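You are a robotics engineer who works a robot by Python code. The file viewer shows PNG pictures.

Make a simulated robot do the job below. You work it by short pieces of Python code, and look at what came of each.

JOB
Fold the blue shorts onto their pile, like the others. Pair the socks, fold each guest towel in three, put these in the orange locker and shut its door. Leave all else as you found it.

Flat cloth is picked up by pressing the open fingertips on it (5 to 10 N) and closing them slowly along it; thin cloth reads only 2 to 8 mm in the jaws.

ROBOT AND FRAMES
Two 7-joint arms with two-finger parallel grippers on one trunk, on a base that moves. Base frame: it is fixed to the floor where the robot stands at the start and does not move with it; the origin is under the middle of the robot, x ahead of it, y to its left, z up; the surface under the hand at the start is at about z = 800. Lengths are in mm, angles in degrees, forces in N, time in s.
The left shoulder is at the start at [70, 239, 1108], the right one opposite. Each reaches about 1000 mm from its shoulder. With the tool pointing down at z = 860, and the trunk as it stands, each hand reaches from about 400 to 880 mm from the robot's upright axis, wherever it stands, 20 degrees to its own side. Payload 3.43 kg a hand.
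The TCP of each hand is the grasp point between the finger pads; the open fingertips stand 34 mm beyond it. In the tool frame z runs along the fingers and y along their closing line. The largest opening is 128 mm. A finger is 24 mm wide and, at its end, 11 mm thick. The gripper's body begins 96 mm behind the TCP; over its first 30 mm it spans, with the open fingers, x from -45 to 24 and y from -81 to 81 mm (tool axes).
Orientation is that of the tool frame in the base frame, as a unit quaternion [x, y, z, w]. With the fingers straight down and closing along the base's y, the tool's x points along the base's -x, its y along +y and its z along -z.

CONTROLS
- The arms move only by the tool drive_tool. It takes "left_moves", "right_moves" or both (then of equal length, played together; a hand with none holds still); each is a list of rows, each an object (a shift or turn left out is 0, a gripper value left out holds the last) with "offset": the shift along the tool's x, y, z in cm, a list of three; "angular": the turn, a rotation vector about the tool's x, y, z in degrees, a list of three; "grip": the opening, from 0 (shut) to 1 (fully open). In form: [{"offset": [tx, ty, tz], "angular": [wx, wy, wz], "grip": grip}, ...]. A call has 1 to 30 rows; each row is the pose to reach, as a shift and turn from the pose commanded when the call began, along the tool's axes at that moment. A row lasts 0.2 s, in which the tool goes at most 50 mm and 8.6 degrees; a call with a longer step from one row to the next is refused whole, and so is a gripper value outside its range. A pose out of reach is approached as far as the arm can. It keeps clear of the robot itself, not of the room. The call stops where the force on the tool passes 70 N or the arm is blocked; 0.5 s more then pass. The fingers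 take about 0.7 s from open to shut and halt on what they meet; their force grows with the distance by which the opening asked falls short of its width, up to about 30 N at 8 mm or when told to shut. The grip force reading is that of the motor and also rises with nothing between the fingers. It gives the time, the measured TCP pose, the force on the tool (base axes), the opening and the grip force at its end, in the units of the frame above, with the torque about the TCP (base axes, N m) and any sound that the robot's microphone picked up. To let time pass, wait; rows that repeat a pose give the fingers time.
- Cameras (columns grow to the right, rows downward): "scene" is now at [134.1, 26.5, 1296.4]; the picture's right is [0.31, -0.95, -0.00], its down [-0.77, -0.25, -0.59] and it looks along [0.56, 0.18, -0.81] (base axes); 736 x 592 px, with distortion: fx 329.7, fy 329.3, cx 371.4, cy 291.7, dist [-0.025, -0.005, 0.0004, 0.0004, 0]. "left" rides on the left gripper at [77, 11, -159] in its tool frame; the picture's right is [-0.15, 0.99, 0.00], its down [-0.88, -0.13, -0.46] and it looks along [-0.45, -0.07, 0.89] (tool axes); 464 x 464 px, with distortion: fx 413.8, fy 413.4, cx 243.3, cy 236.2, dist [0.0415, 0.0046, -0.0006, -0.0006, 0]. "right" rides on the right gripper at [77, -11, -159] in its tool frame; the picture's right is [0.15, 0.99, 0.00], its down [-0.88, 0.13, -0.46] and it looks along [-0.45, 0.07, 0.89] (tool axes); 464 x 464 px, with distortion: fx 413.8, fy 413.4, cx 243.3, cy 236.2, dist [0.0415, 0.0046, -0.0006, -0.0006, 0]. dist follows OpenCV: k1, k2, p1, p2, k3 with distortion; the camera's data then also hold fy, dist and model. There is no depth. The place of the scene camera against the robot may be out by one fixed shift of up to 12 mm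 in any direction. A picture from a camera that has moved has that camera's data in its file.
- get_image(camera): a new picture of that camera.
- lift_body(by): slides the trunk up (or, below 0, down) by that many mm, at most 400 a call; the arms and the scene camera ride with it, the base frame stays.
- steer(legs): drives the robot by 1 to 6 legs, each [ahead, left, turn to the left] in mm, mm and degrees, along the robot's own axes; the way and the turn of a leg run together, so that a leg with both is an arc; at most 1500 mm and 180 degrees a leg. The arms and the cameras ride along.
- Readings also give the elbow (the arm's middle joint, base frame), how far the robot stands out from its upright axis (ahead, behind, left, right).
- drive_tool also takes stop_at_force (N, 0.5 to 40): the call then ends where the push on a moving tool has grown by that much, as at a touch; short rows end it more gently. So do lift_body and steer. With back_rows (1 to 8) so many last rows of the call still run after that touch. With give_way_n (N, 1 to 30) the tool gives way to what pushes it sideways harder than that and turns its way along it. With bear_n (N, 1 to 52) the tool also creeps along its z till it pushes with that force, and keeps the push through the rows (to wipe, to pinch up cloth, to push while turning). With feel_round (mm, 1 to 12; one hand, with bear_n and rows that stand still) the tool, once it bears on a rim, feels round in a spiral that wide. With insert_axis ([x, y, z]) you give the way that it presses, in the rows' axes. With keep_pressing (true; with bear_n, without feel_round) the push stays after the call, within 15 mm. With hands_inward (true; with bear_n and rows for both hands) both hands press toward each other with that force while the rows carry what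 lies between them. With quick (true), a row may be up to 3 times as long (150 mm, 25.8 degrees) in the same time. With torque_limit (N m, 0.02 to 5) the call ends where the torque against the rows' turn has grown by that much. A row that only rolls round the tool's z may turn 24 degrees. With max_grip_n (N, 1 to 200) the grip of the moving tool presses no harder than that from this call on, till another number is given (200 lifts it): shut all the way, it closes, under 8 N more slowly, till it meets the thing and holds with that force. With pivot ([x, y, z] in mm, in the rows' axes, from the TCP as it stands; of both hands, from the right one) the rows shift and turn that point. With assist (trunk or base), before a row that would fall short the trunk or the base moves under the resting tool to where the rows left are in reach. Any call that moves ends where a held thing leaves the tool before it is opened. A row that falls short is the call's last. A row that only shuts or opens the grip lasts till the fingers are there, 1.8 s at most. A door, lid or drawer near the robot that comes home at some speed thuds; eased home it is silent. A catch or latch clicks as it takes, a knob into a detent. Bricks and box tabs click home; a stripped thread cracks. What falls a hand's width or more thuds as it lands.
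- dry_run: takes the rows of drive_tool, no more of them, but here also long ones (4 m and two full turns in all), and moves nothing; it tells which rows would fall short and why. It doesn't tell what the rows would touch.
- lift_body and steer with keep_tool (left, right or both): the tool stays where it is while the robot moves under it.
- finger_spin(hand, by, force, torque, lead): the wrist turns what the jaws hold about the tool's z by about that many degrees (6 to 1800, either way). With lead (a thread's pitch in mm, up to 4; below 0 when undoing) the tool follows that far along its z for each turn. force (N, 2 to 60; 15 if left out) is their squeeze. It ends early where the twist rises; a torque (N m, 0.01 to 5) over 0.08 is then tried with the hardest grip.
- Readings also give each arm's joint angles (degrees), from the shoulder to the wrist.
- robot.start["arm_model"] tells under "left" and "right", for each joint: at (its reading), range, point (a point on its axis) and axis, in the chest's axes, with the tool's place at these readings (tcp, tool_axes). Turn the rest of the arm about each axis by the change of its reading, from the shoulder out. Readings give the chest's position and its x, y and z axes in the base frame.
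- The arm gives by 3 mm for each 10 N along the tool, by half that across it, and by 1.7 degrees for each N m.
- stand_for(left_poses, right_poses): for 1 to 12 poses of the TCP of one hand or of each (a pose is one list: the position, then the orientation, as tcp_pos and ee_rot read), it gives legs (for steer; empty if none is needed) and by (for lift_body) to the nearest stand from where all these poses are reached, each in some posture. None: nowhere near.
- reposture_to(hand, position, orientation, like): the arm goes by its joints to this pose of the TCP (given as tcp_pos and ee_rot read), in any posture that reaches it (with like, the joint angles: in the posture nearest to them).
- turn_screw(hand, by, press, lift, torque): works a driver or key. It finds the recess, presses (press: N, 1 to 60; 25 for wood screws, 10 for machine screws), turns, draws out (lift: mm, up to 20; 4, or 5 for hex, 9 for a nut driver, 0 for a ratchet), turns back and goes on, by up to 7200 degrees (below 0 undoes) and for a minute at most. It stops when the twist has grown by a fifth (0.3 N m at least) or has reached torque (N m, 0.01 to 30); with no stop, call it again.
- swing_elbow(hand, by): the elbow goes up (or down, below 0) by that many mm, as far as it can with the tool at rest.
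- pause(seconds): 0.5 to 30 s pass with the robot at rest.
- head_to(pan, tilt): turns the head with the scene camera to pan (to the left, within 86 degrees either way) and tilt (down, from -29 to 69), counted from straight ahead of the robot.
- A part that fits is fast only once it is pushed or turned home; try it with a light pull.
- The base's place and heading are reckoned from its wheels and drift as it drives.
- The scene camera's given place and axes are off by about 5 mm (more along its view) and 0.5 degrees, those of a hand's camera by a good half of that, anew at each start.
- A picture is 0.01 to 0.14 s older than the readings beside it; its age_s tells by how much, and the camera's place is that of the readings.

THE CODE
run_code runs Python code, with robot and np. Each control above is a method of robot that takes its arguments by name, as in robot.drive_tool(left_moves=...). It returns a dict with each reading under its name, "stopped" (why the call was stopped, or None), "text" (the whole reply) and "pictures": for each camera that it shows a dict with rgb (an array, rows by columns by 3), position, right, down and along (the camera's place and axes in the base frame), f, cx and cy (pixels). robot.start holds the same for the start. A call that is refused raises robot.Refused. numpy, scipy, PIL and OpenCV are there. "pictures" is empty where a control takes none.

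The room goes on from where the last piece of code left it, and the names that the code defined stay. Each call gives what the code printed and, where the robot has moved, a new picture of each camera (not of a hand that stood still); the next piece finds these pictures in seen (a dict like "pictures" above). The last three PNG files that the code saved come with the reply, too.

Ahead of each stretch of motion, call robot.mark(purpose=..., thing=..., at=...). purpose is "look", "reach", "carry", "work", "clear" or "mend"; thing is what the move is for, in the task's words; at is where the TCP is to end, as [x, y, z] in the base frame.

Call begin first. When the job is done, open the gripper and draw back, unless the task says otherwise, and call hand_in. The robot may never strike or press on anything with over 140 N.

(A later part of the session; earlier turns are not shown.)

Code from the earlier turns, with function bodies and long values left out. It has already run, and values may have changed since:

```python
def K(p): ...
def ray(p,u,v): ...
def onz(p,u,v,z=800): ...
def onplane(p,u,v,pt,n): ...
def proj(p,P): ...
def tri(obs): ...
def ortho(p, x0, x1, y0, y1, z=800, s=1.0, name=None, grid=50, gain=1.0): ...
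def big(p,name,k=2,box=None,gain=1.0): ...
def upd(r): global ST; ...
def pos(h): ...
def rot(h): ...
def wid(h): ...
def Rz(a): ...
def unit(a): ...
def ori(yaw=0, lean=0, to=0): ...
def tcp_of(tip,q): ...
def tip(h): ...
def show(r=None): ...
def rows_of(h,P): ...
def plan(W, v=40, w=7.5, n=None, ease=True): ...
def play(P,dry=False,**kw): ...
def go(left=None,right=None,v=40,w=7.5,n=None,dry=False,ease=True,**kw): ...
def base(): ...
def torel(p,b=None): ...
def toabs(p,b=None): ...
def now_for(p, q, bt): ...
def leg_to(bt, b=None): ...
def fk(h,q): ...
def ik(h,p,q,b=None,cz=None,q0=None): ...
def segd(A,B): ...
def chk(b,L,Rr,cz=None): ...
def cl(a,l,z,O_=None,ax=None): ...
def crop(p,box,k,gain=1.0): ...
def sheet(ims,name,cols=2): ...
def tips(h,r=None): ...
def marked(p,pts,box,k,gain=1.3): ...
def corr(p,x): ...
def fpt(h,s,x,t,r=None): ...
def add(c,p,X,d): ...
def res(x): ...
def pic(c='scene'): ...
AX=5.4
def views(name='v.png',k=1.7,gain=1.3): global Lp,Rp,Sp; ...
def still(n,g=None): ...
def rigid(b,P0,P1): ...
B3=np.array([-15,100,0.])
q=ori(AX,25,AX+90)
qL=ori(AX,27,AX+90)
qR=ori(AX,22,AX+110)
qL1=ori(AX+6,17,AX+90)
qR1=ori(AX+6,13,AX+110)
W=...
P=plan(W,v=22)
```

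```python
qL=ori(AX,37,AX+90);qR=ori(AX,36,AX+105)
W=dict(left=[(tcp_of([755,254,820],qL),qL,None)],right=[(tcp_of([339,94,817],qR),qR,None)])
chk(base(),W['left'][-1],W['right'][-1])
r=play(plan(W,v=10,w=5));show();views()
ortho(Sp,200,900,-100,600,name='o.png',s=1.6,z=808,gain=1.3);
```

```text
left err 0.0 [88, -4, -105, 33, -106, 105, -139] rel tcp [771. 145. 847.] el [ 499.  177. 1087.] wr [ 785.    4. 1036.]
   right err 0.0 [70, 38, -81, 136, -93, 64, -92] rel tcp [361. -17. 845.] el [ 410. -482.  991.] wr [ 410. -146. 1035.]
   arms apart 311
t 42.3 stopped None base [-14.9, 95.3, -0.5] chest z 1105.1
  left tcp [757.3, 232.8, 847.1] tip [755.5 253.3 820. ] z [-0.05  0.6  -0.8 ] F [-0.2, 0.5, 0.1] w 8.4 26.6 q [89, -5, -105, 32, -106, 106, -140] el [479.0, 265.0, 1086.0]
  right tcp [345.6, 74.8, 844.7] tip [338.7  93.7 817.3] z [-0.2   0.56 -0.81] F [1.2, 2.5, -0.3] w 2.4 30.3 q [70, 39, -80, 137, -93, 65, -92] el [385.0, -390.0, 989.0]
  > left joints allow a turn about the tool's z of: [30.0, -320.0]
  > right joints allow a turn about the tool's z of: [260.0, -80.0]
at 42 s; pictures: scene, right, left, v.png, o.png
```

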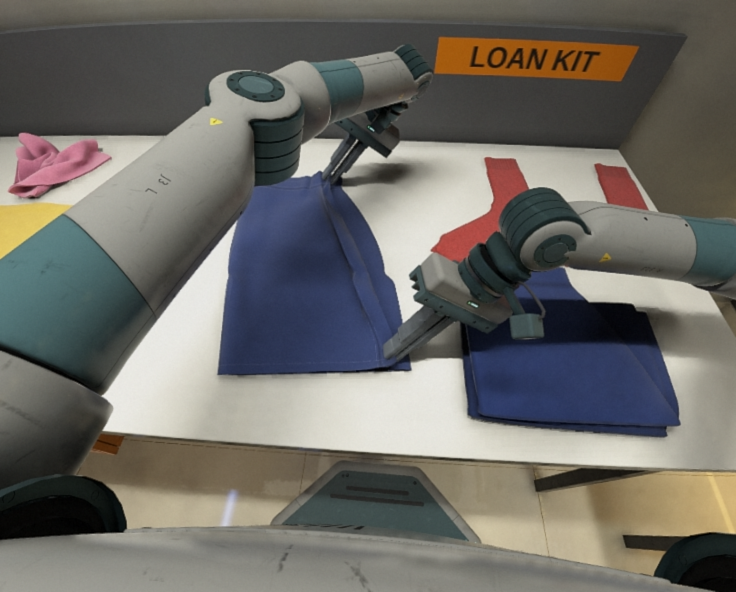

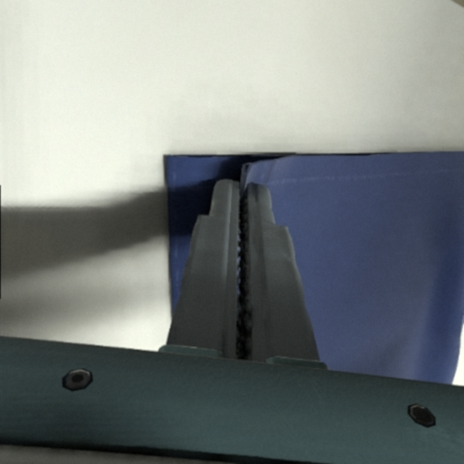

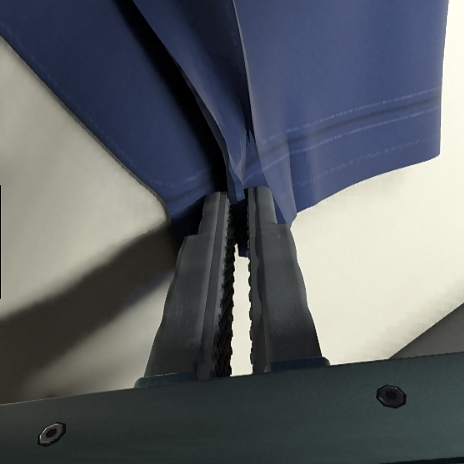

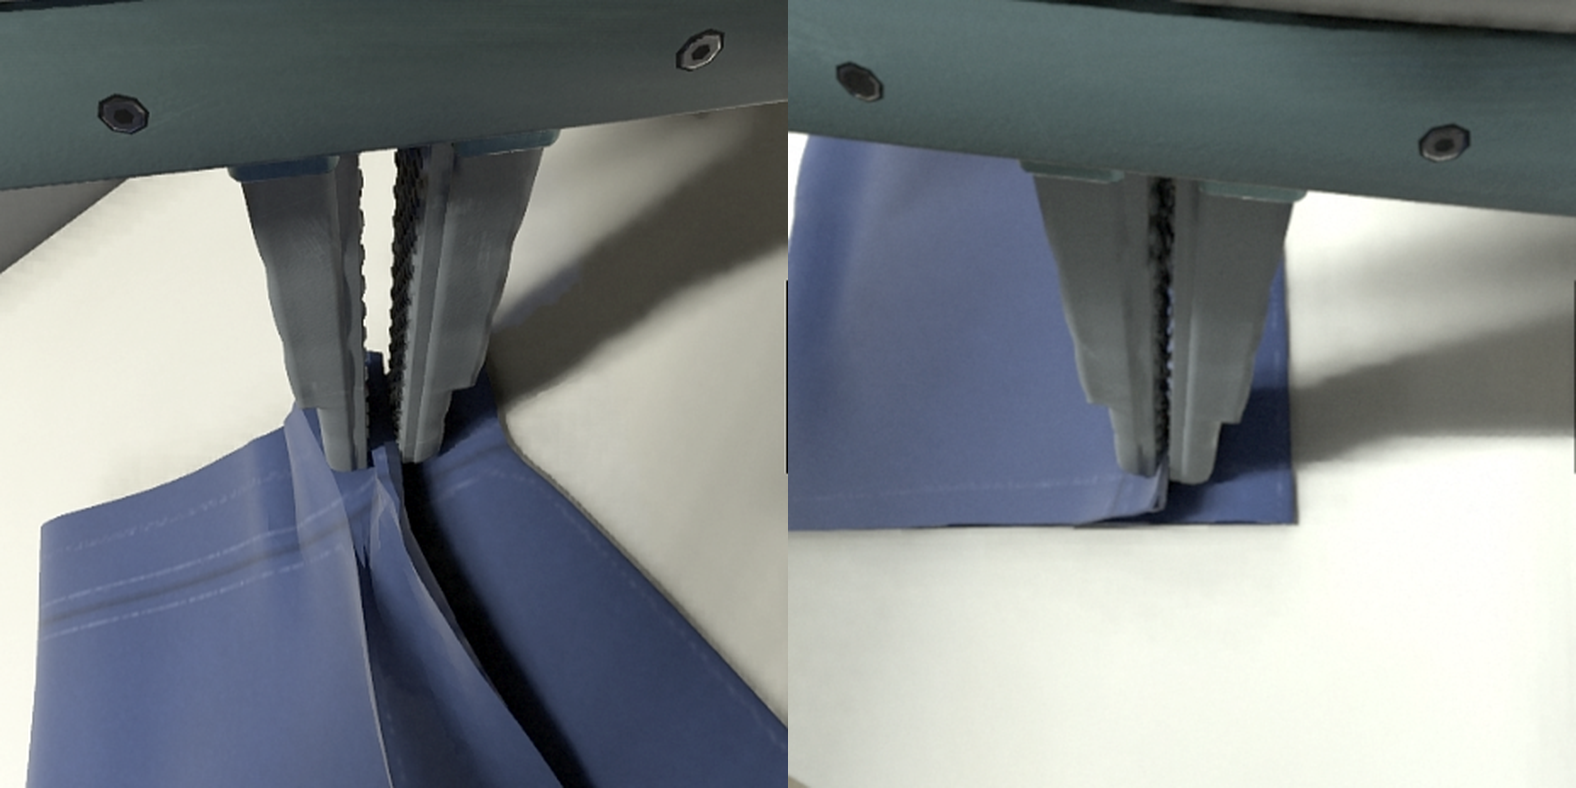

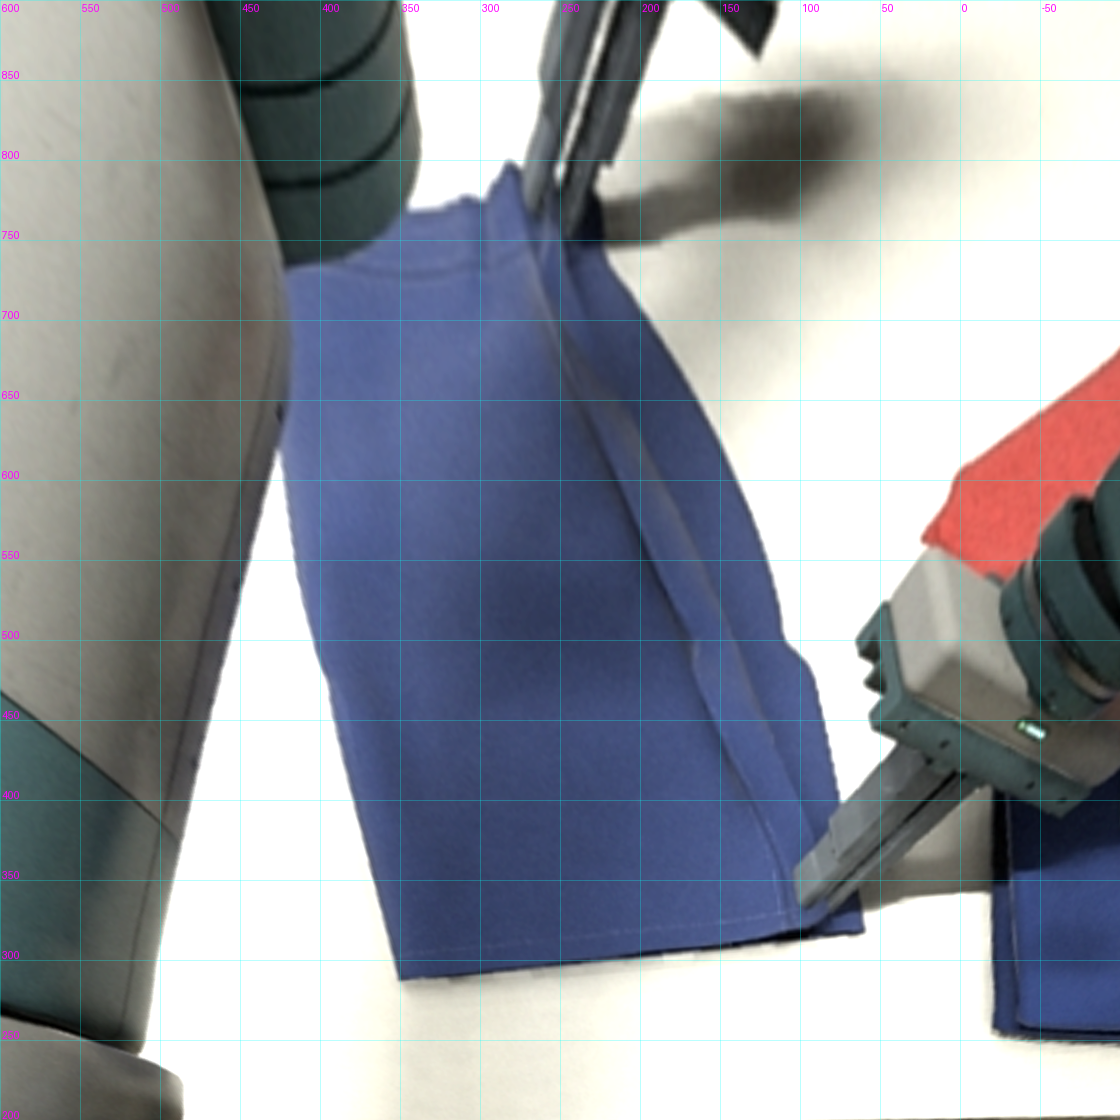

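```python
robot.mark(purpose='clear',thing='blue shorts',at=[760,180,900])
qL1=ori(AX,30,AX+90);qR1=ori(AX,28,AX+105);qL2=ori(AX,20,AX+90);qR2=ori(AX,18,AX+105)
P={'left':[(tcp_of([755.5,253,822],qL),qL,22),(tcp_of([755.5,252,823],qL),qL,22)],'right':[(tcp_of([339,93,821],qR),qR,22),(tcp_of([339,92,822],qR),qR,22)]}
for k in range(1,9):
    f=k/8
    ql=ori(AX,37-17*f,AX+90);qr=ori(AX,36-18*f,AX+105);up=max(0,f-.62)/.38
    P['left'].append((tcp_of([755.5+5*f,252-72*f,823-3*min(f*2,1)+40*up**1.5],ql),ql,22))
    P['right'].append((tcp_of([339+6*f,92-66*f,822-3*min(f*2,1)+40*up**1.5],qr),qr,22))
r=play(P);show();views()
ortho(Sp,200,900,-100,600,name='o.png',s=1.6,z=808,gain=1.3);
```

```text
t 45.7 stopped None base [-14.9, 95.2, -0.5] chest z 1107.3
  left tcp [762.2, 169.1, 892.1] tip [761.1 180.6 860.1] z [-0.03  0.34 -0.94] F [0.3, 0.7, -0.3] w 22.4 0.1 q [92, -4, -96, 34, -98, 102, -137] el [481.0, 274.0, 1123.0]
  right tcp [348.7, 15.9, 890.9] tip [345.   25.7 858.6] z [-0.11  0.29 -0.95] F [0.6, 1.1, 0.3] w 22.4 0.0 q [83, 38, -80, 141, -86, 80, -83] el [407.0, -384.0, 1071.0]
  > left joints allow a turn about the tool's z of: [30.0, -310.0]
  > right joints allow a turn about the tool's z of: [250.0, -80.0]
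at 46 s; pictures: scene, right, left, v.png, o.png
```

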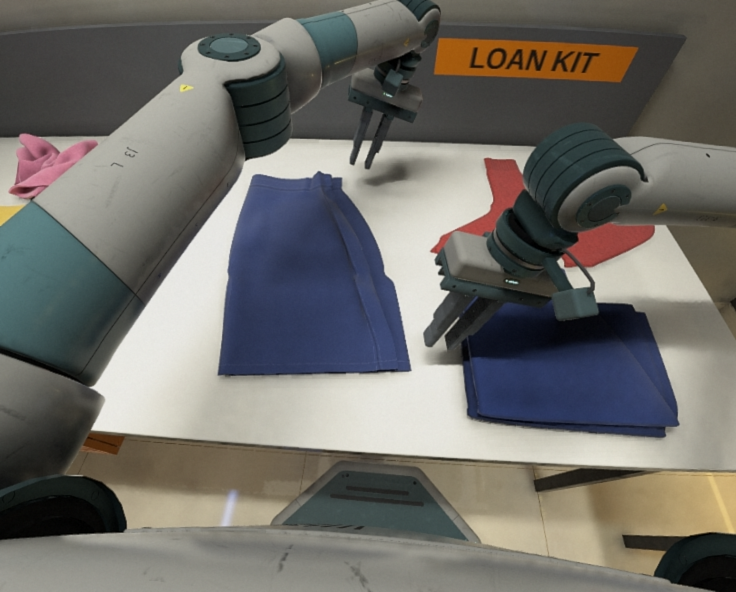

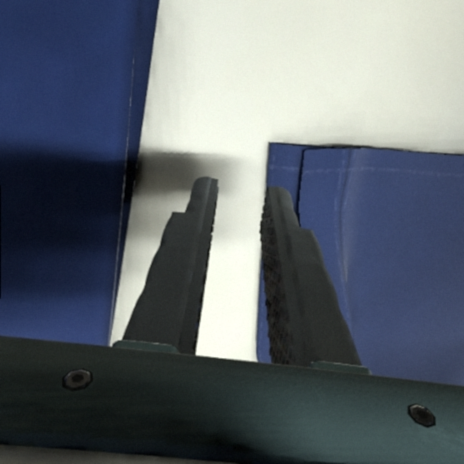

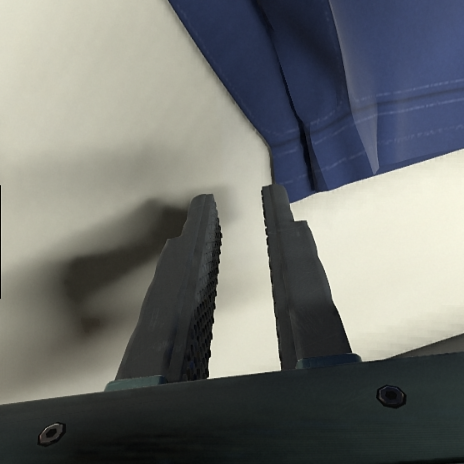

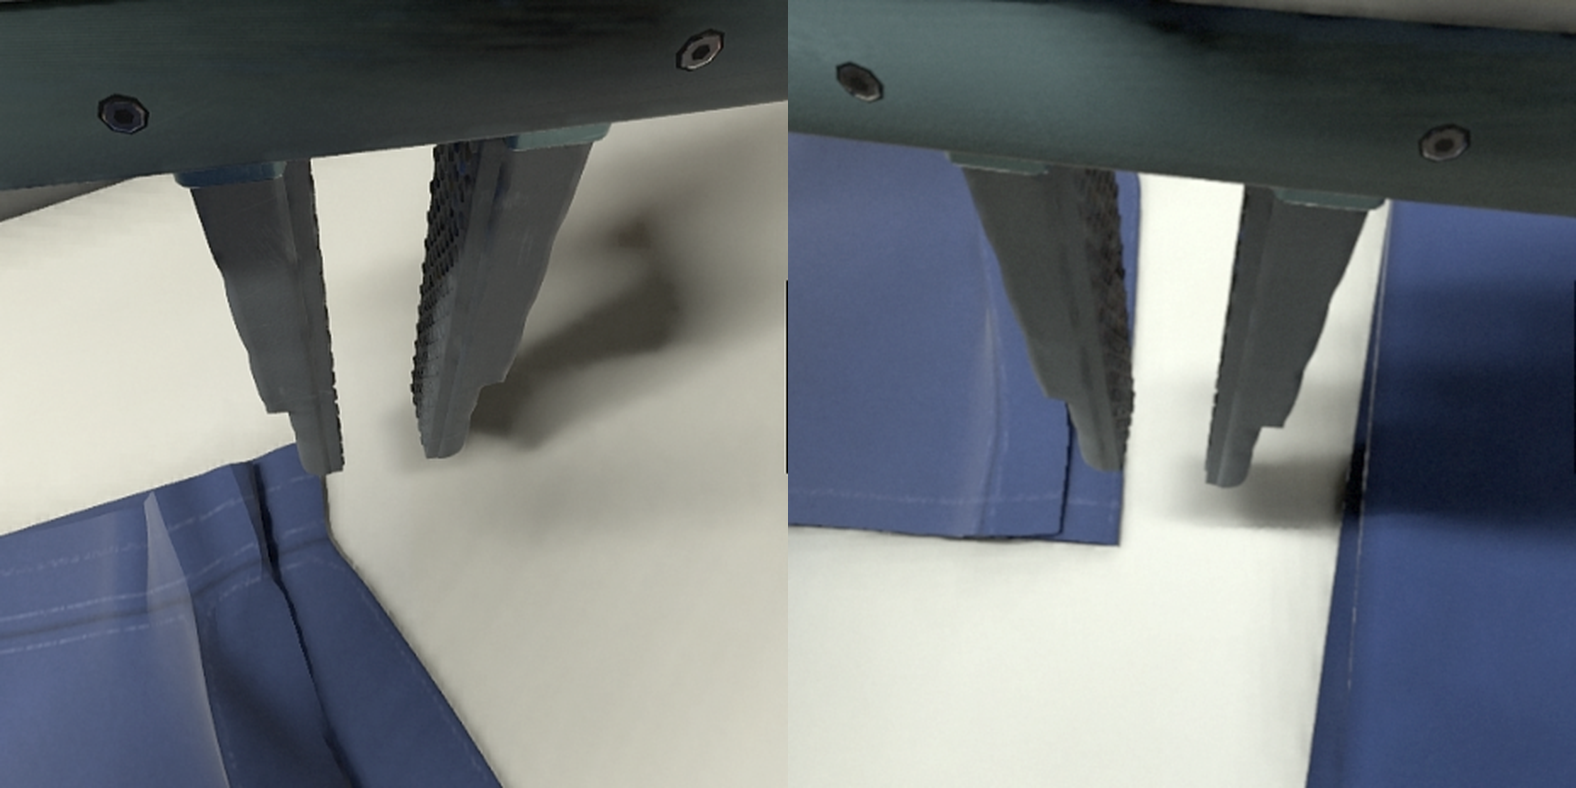

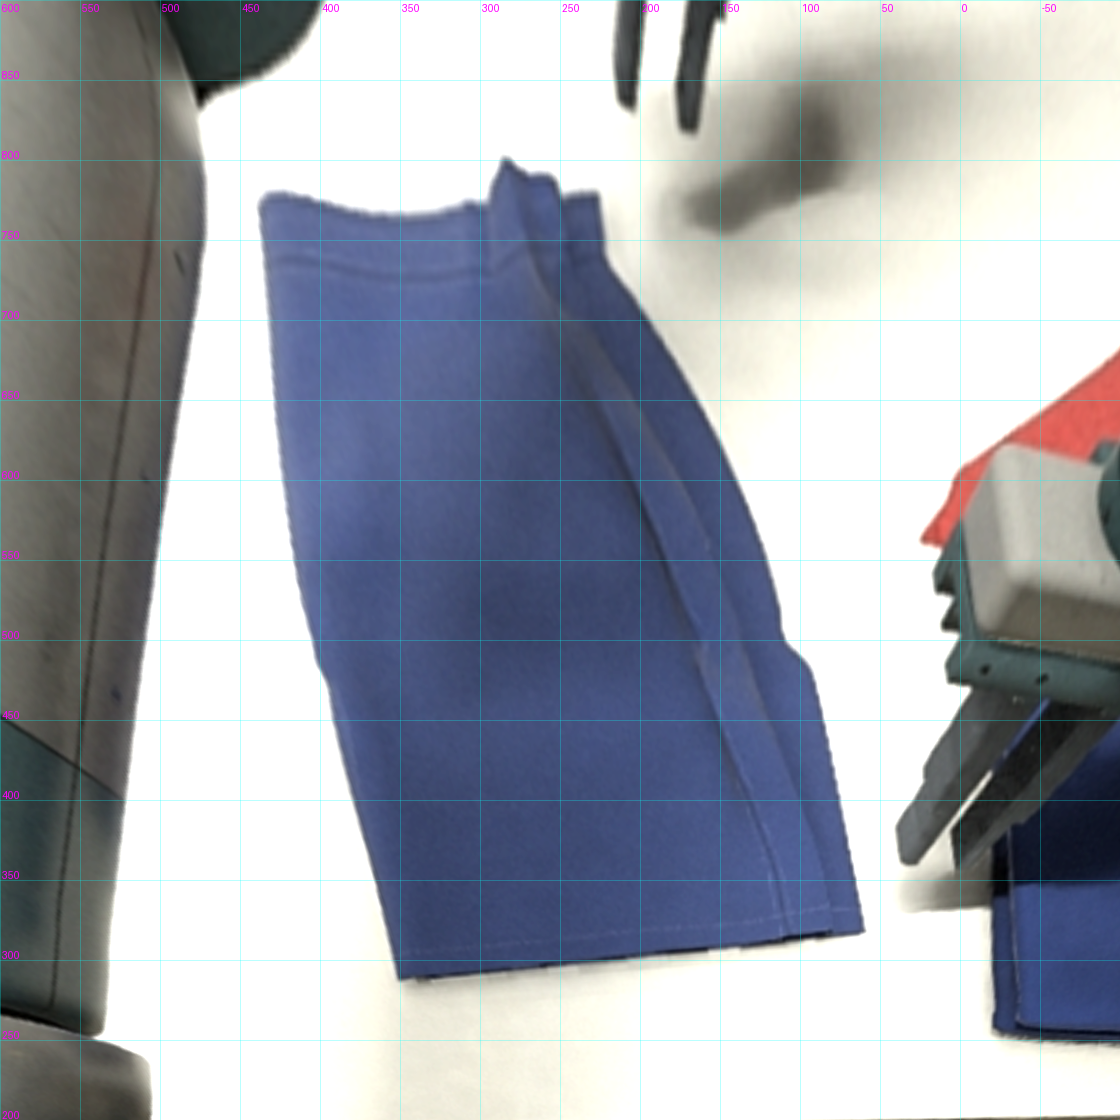

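```python
sheet([crop(Sp,(290,160,410,280),6.5,1.9),crop(Sp,(320,265,440,385),6.5,1.9),crop(Lp,(230,0,464,234),3.3,1.7).rotate(180),crop(Rp,(250,130,464,344),3.6,1.7).rotate(180)],'a.png')
print(tri([(Lp,377,176),(Sp,319,171)]))
print(tri([(Rp,347,147),(Sp,378,371)]))
print(tri([(Rp,306,148),(Sp,398,371)]))
print(tri([(Rp,269,142),(Sp,411.5,371)]))
```

```text
(array([763.25783663, 274.37432261, 836.01068844]), [np.float64(2.3480707565443995), np.float64(2.348070756544346)])
(array([313.86999663, 108.86816964, 806.43069422]), [np.float64(0.6765627837319114), np.float64(0.6765627837319538)])
(array([317.63480975,  79.2120591 , 806.82206815]), [np.float64(2.3014702868005408), np.float64(2.3014702868005927)])
(array([320.41194135,  57.63656366, 800.003237  ]), [np.float64(0.809903556072858), np.float64(0.8099035560726388)])
at 46 s; pictures: a.png
```

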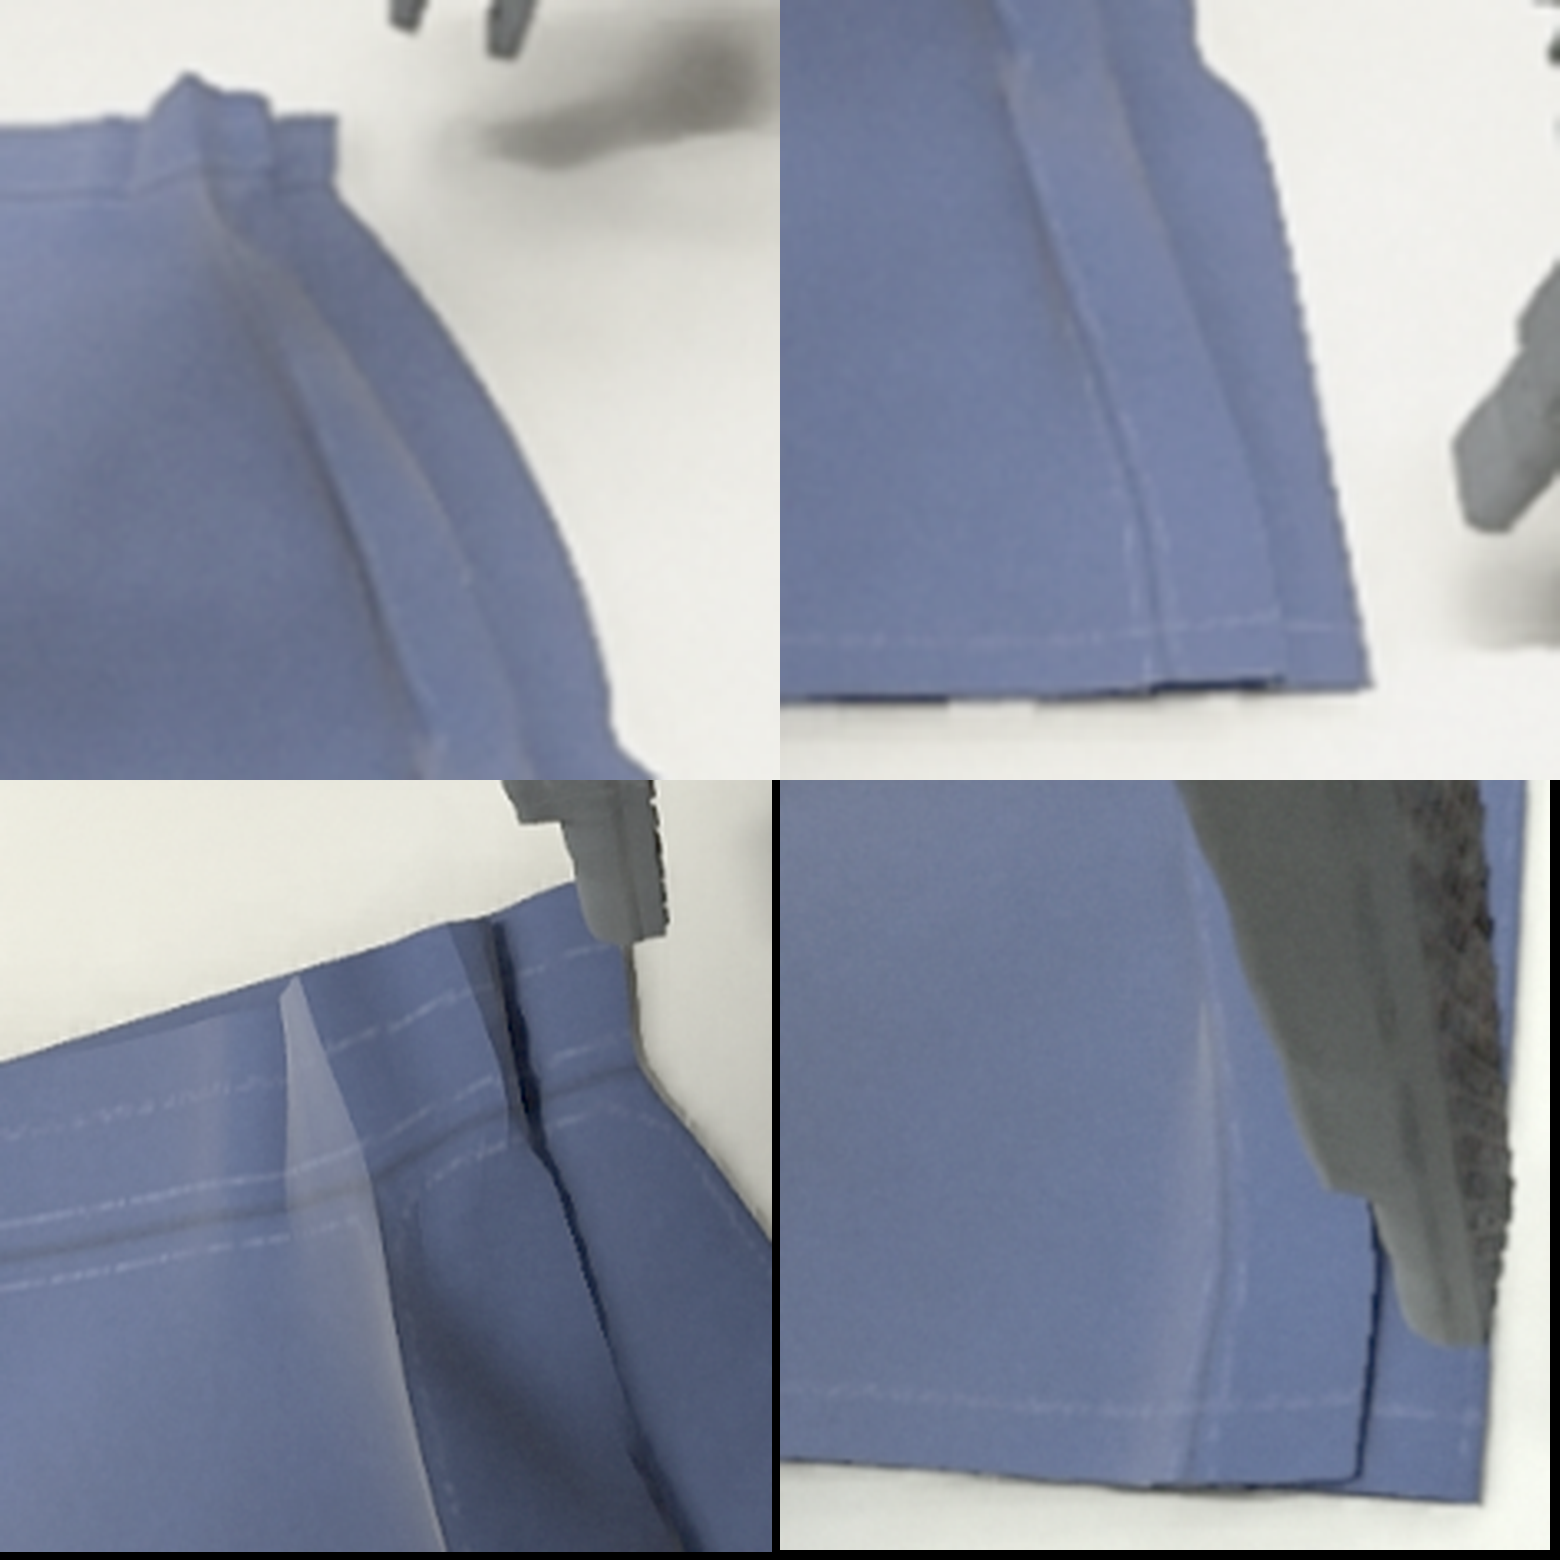

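```python
def curve_tri(pa,ptsa,pb,polyb):
    polyb=np.array(polyb,float);dens=np.vstack([np.linspace(polyb[i],polyb[i+1],40) for i in range(len(polyb)-1)])
    for u,v in ptsa:
        zs=np.arange(795,880,.5);P=np.array([onz(pa,u,v,z) for z in zs]);uv=proj(pb,P)
        d=np.linalg.norm(uv[:,None]-dens[None],axis=2).min(1);i=d.argmin();print((u,v),P[i].round(),d[i].round(1))
seamS=[(290+x/6.5-.5,160+y/6.5-.5) for x,y in[(190,72),(203,165),(210,220),(245,300),(300,400),(350,520),(400,660),(430,740)]]+[(320+(x-780)/6.5-.5,265+y/6.5-.5) for x,y in[(1010,90),(1080,290),(1140,480),(1160,680)]]
seamL=[(463.5-x/3.3,233.5-(y-780)/3.3) for x,y in[(297,977),(368,1165),(390,1310),(443,1550)]]
curve_tri(Lp,seamL,Sp,seamS)
print([onz(Sp,u,v,815).round().tolist() for u,v in seamS])
```

```text
(373.5, 173.8030303030303) [762. 274. 837.] 0.6
(351.9848484848485, 116.83333333333333) [729. 264. 825.] 0.1
(345.3181818181818, 72.89393939393938) [705. 259. 825.] 0.0
(329.25757575757575, 0.1666666666666572) [670. 245. 828.] 0.1
[[792.0, 281.0, 815.0], [739.0, 267.0, 815.0], [710.0, 260.0, 815.0], [670.0, 242.0, 815.0], [624.0, 217.0, 815.0], [574.0, 194.0, 815.0], [520.0, 173.0, 815.0], [491.0, 161.0, 815.0], [480.0, 161.0, 815.0], [417.0, 136.0, 815.0], [364.0, 117.0, 815.0], [313.0, 109.0, 815.0]]
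at 46 s; pictures: none, as the robot has not moved
```

```python
robot.mark(purpose='mend',thing='blue shorts: turned-back side seam',at=[735,264,847])
qL=ori(15);qR=ori(21)
W=dict(left=[(tcp_of([742,250,868],qL),ori(13,4,100),34),(tcp_of([736,263,840],qL),qL,34),(tcp_of([736,264,813],qL),qL,34)],
       right=[(tcp_of([495,155,866],qR),ori(19,3,110),34),(tcp_of([512,169,840],qR),qR,34),(tcp_of([513,170,811],qR),qR,34)])
chk(base(),W['left'][-1],W['right'][-1])
r=play(plan(W,v=32));show();views()
```

```text
left err 0.0 [86, 23, -88, 66, -93, 89, -122] rel tcp [749. 175. 847.] el [ 480.  379. 1088.] wr [ 749.  175. 1083.]
   right err 0.0 [87, 7, -91, 98, -93, 89, -110] rel tcp [527.  79. 845.] el [ 503. -258. 1089.] wr [ 527.   79. 1081.]
   arms apart 211
t 49.4 stopped None base [-14.9, 95.2, -0.5] chest z 1107.6
  left tcp [735.5, 263.9, 846.7] tip [735.4 263.8 812.7] z [-0. -0. -1.] F [-0.5, 0.2, 1.6] w 32.5 0.1 q [87, 23, -88, 66, -93, 90, -122] el [464.0, 471.0, 1088.0]
  right tcp [513.0, 170.5, 845.3] tip [512.9 170.5 811.3] z [-0. -0. -1.] F [0.6, 0.4, 0.6] w 33.9 0.1 q [87, 8, -90, 99, -93, 90, -110] el [483.0, -167.0, 1088.0]
  > left joints allow a turn about the tool's z of: [50.0, -290.0]
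  > right joints allow a turn about the tool's z of: [280.0, -60.0]
at 49 s; pictures: scene, right, left, v.png
```

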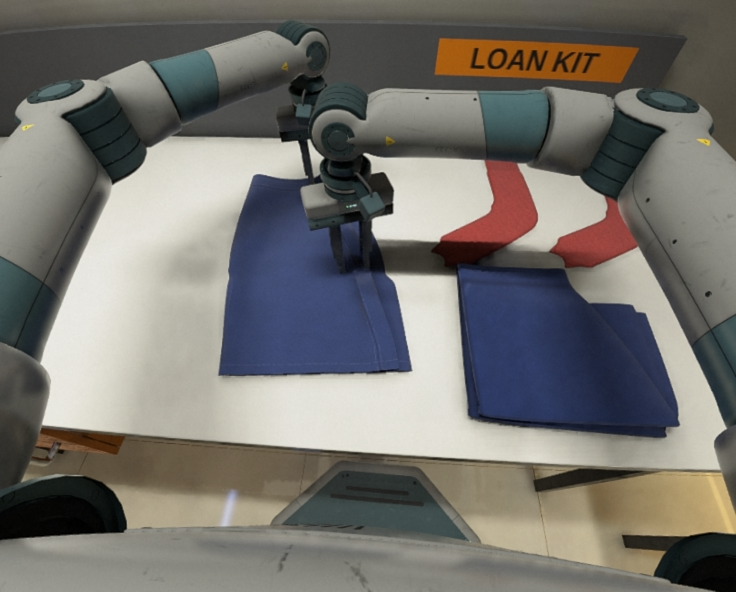

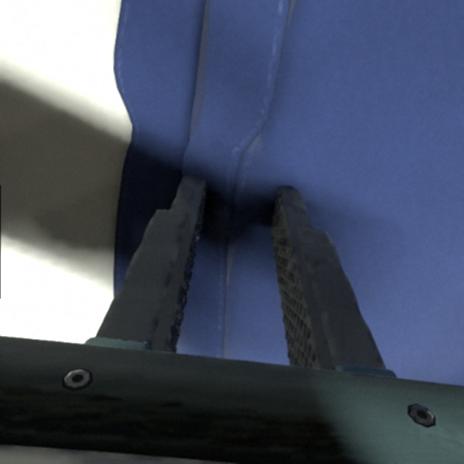

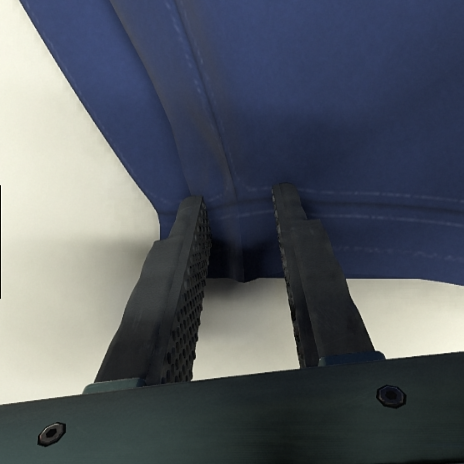

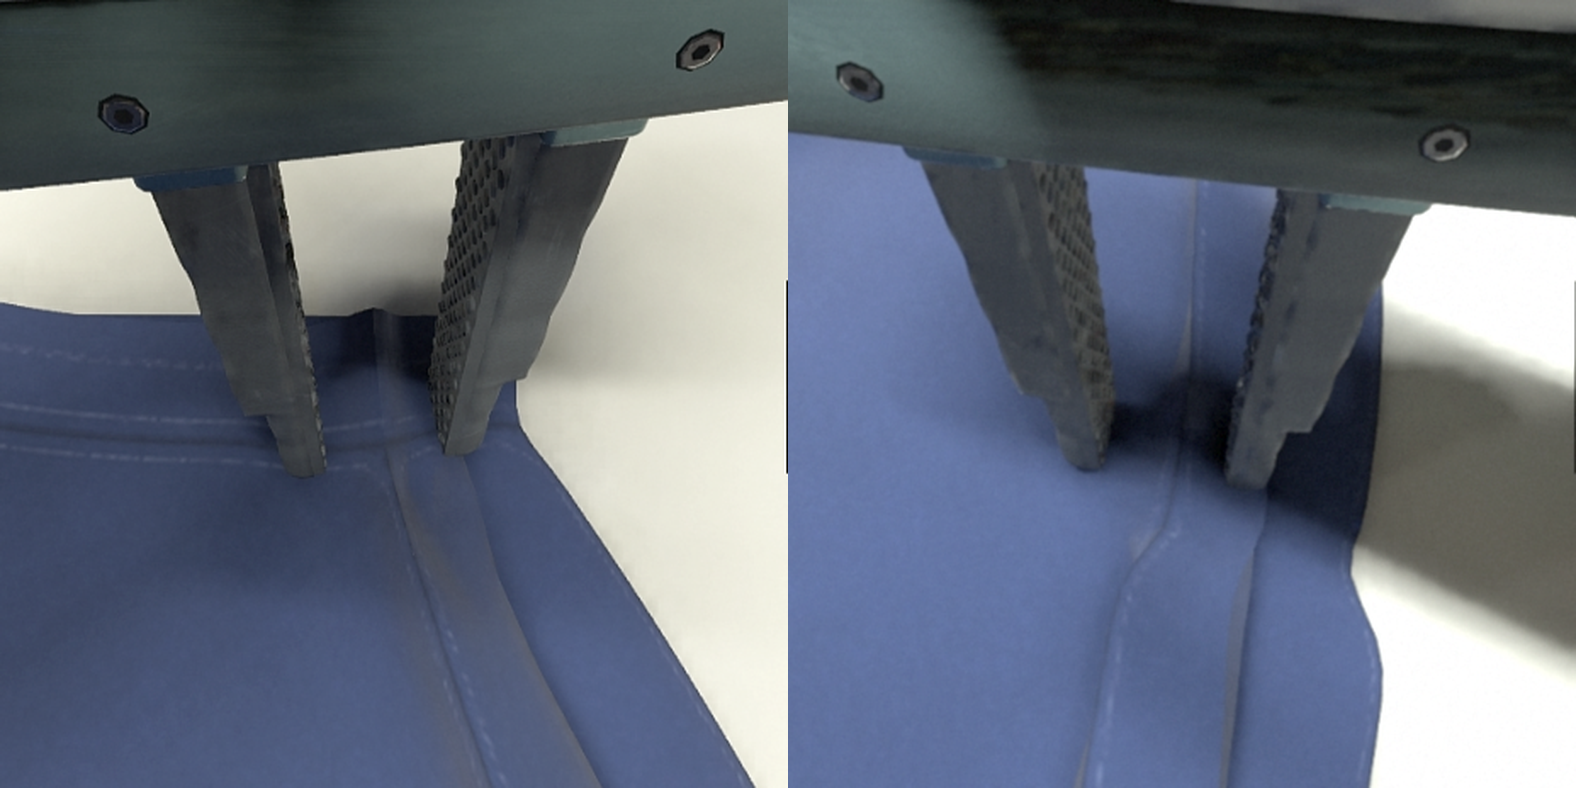

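```python
tL=tip('left');tR=tip('right');dL=-unit(105);dR=-unit(111)
P={'left':[],'right':[]}
for f,g in[(.25,26),(.5,18),(.8,10),(1,0),(1,0),(1,0)]:
    P['left'].append((tcp_of(tL+dL*12*f,qL),qL,g));P['right'].append((tcp_of(tR+dR*13*f,qR),qR,g))
r=play(P);show();views()
```

```text
t 50.9 stopped None base [-14.9, 95.2, -0.5] chest z 1107.6
  left tcp [738.4, 252.3, 847.1] tip [738.4 252.1 813.1] z [-0.   -0.01 -1.  ] F [-0.3, 1.0, 1.4] w 3.5 5.1 q [87, 21, -88, 65, -93, 90, -121] el [467.0, 461.0, 1088.0]
  right tcp [518.1, 158.2, 845.1] tip [518.2 158.1 811.1] z [ 0. -0. -1.] F [-0.5, 0.7, 0.1] w 2.1 30.1 q [87, 9, -90, 100, -93, 90, -111] el [482.0, -179.0, 1088.0]
  > left joints allow a turn about the tool's z of: [50.0, -290.0]
  > right joints allow a turn about the tool's z of: [290.0, -60.0]
at 51 s; pictures: scene, right, left, v.png
```

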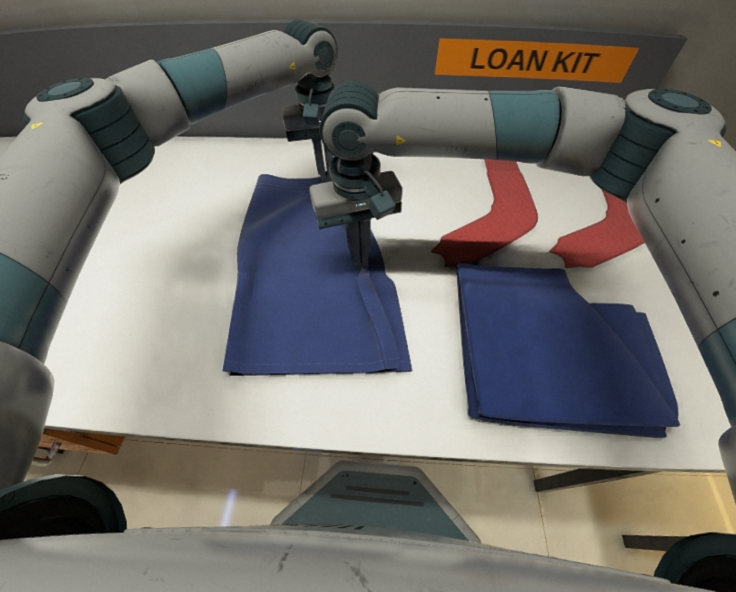

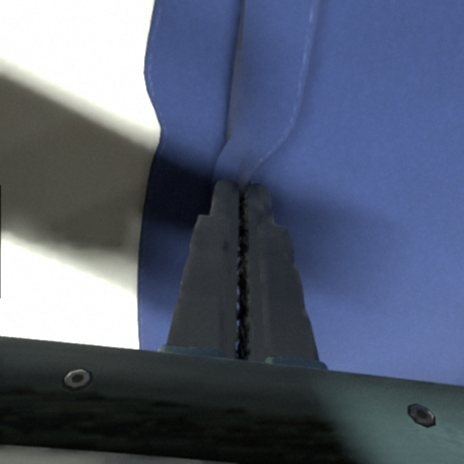

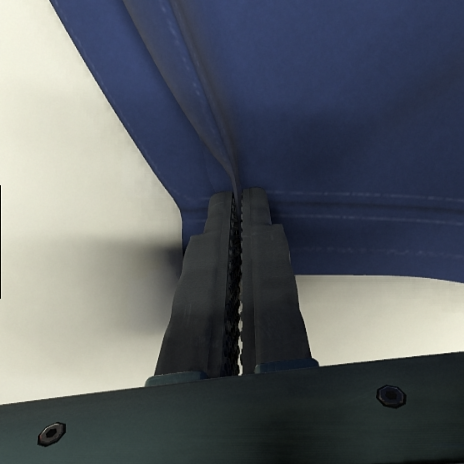

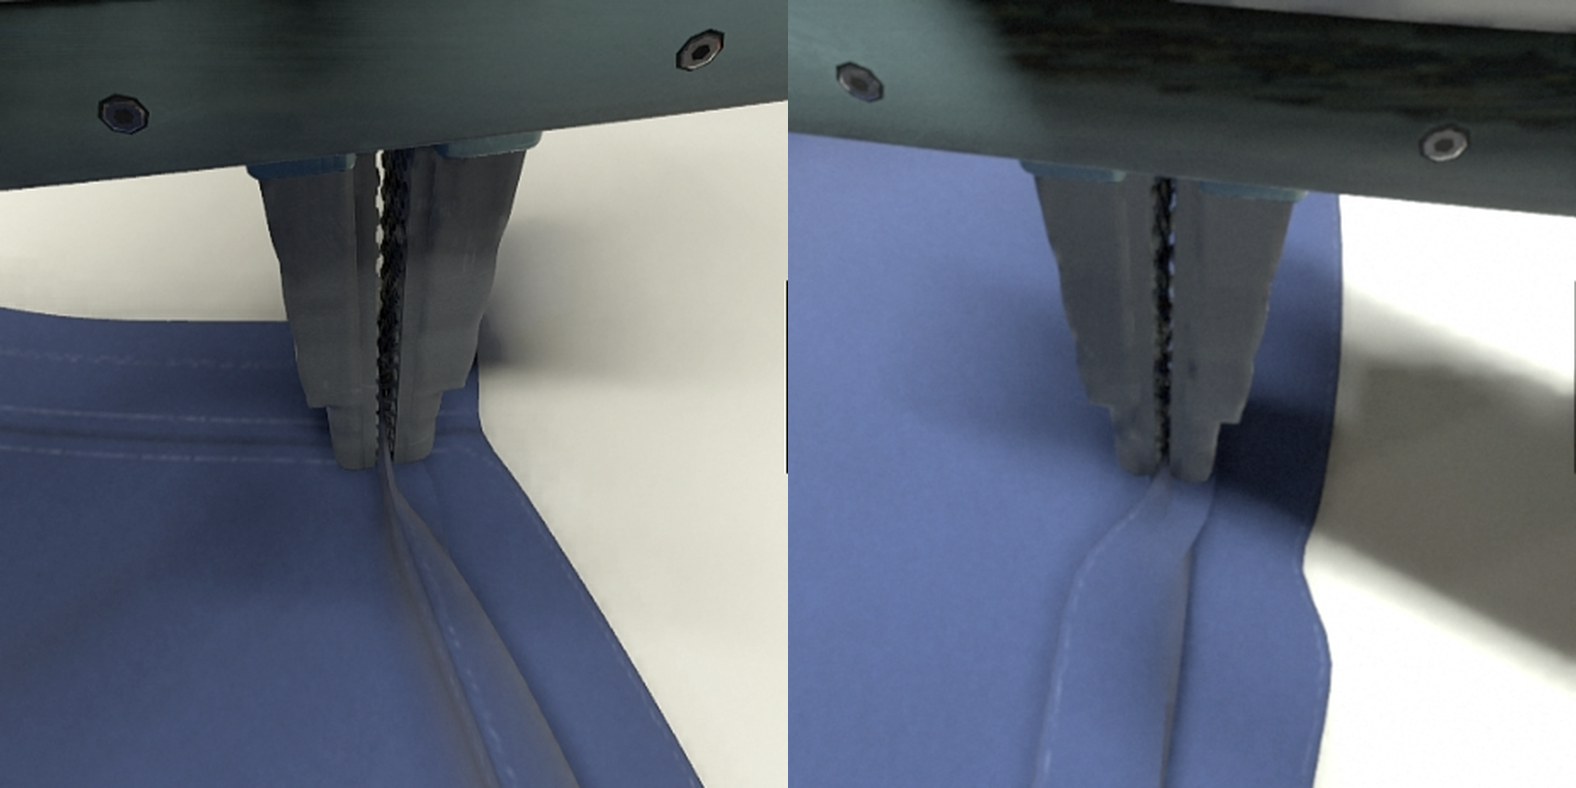

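```python
ortho(Sp,250,850,0,500,name='o.png',s=2.2,z=806,gain=1.5);
big(Sp,'a.png',k=7,box=(210,300,420,390),gain=2)
```

```text
at 51 s; pictures: o.png, a.png
```

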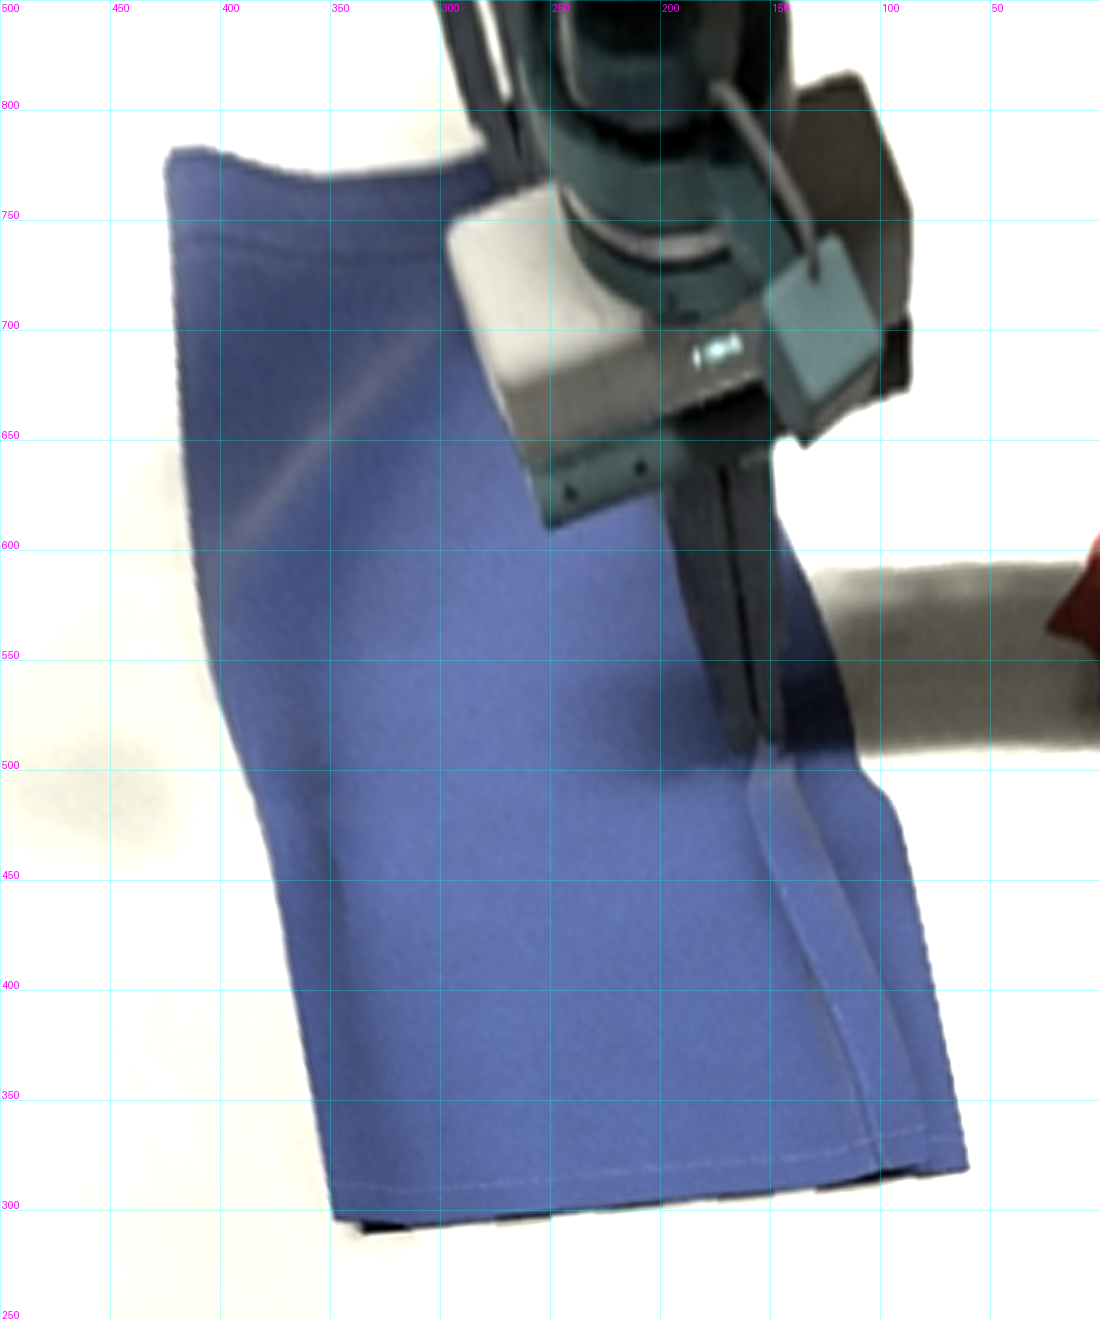

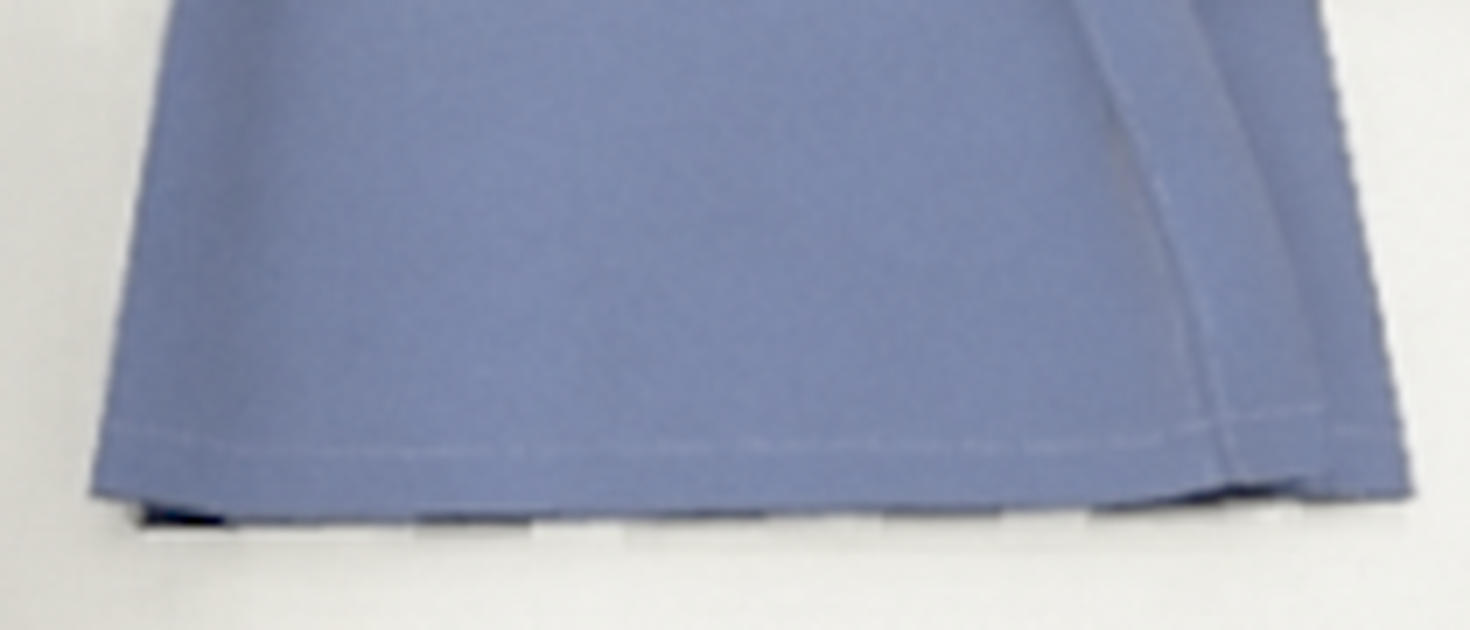

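```python
qL2=ori(10,36,100);qR2=ori(14,38,104)
W=dict(left=[(tcp_of([742,234,818],qL2),qL2,0)],right=[(tcp_of([521,125,815],qR2),qR2,0)])
chk(base(),W['left'][-1],W['right'][-1])
P=plan(W,v=10,w=7)
for h in P: P[h]=[(p,q_,0) for p,q_,g in P[h]]
r=play(P);show();views()
ortho(Sp,250,850,0,500,name='o.png',s=2.2,z=806,gain=1.5);
```

```text
left err 0.0 [87, -6, -104, 30, -105, 107, -135] rel tcp [759. 126. 846.] el [ 496.  159. 1084.] wr [ 785.  -11. 1036.]
   right err 0.0 [70, 31, -76, 105, -84, 67, -126] rel tcp [541.  14. 842.] el [ 439. -433.  989.] wr [ 577. -126. 1028.]
   arms apart 194
t 54.1 stopped None base [-14.9, 95.2, -0.5] chest z 1107.6
  left tcp [745.6, 214.5, 845.4] tip [742.1 234.3 818. ] z [-0.1   0.58 -0.81] F [0.9, -0.2, -0.7] w 3.5 4.8 q [88, -8, -105, 29, -104, 107, -136] el [476.0, 248.0, 1085.0]
  right tcp [525.5, 104.8, 842.2] tip [520.5 125.1 815.4] z [-0.15  0.6  -0.79] F [1.5, 1.7, 0.3] w 2.1 30.2 q [71, 32, -75, 106, -84, 66, -126] el [416.0, -341.0, 990.0]
  > left joints allow a turn about the tool's z of: [30.0, -310.0]
  > right joints allow a turn about the tool's z of: [360.0, -40.0]
at 54 s; pictures: scene, right, left, v.png, o.png
```

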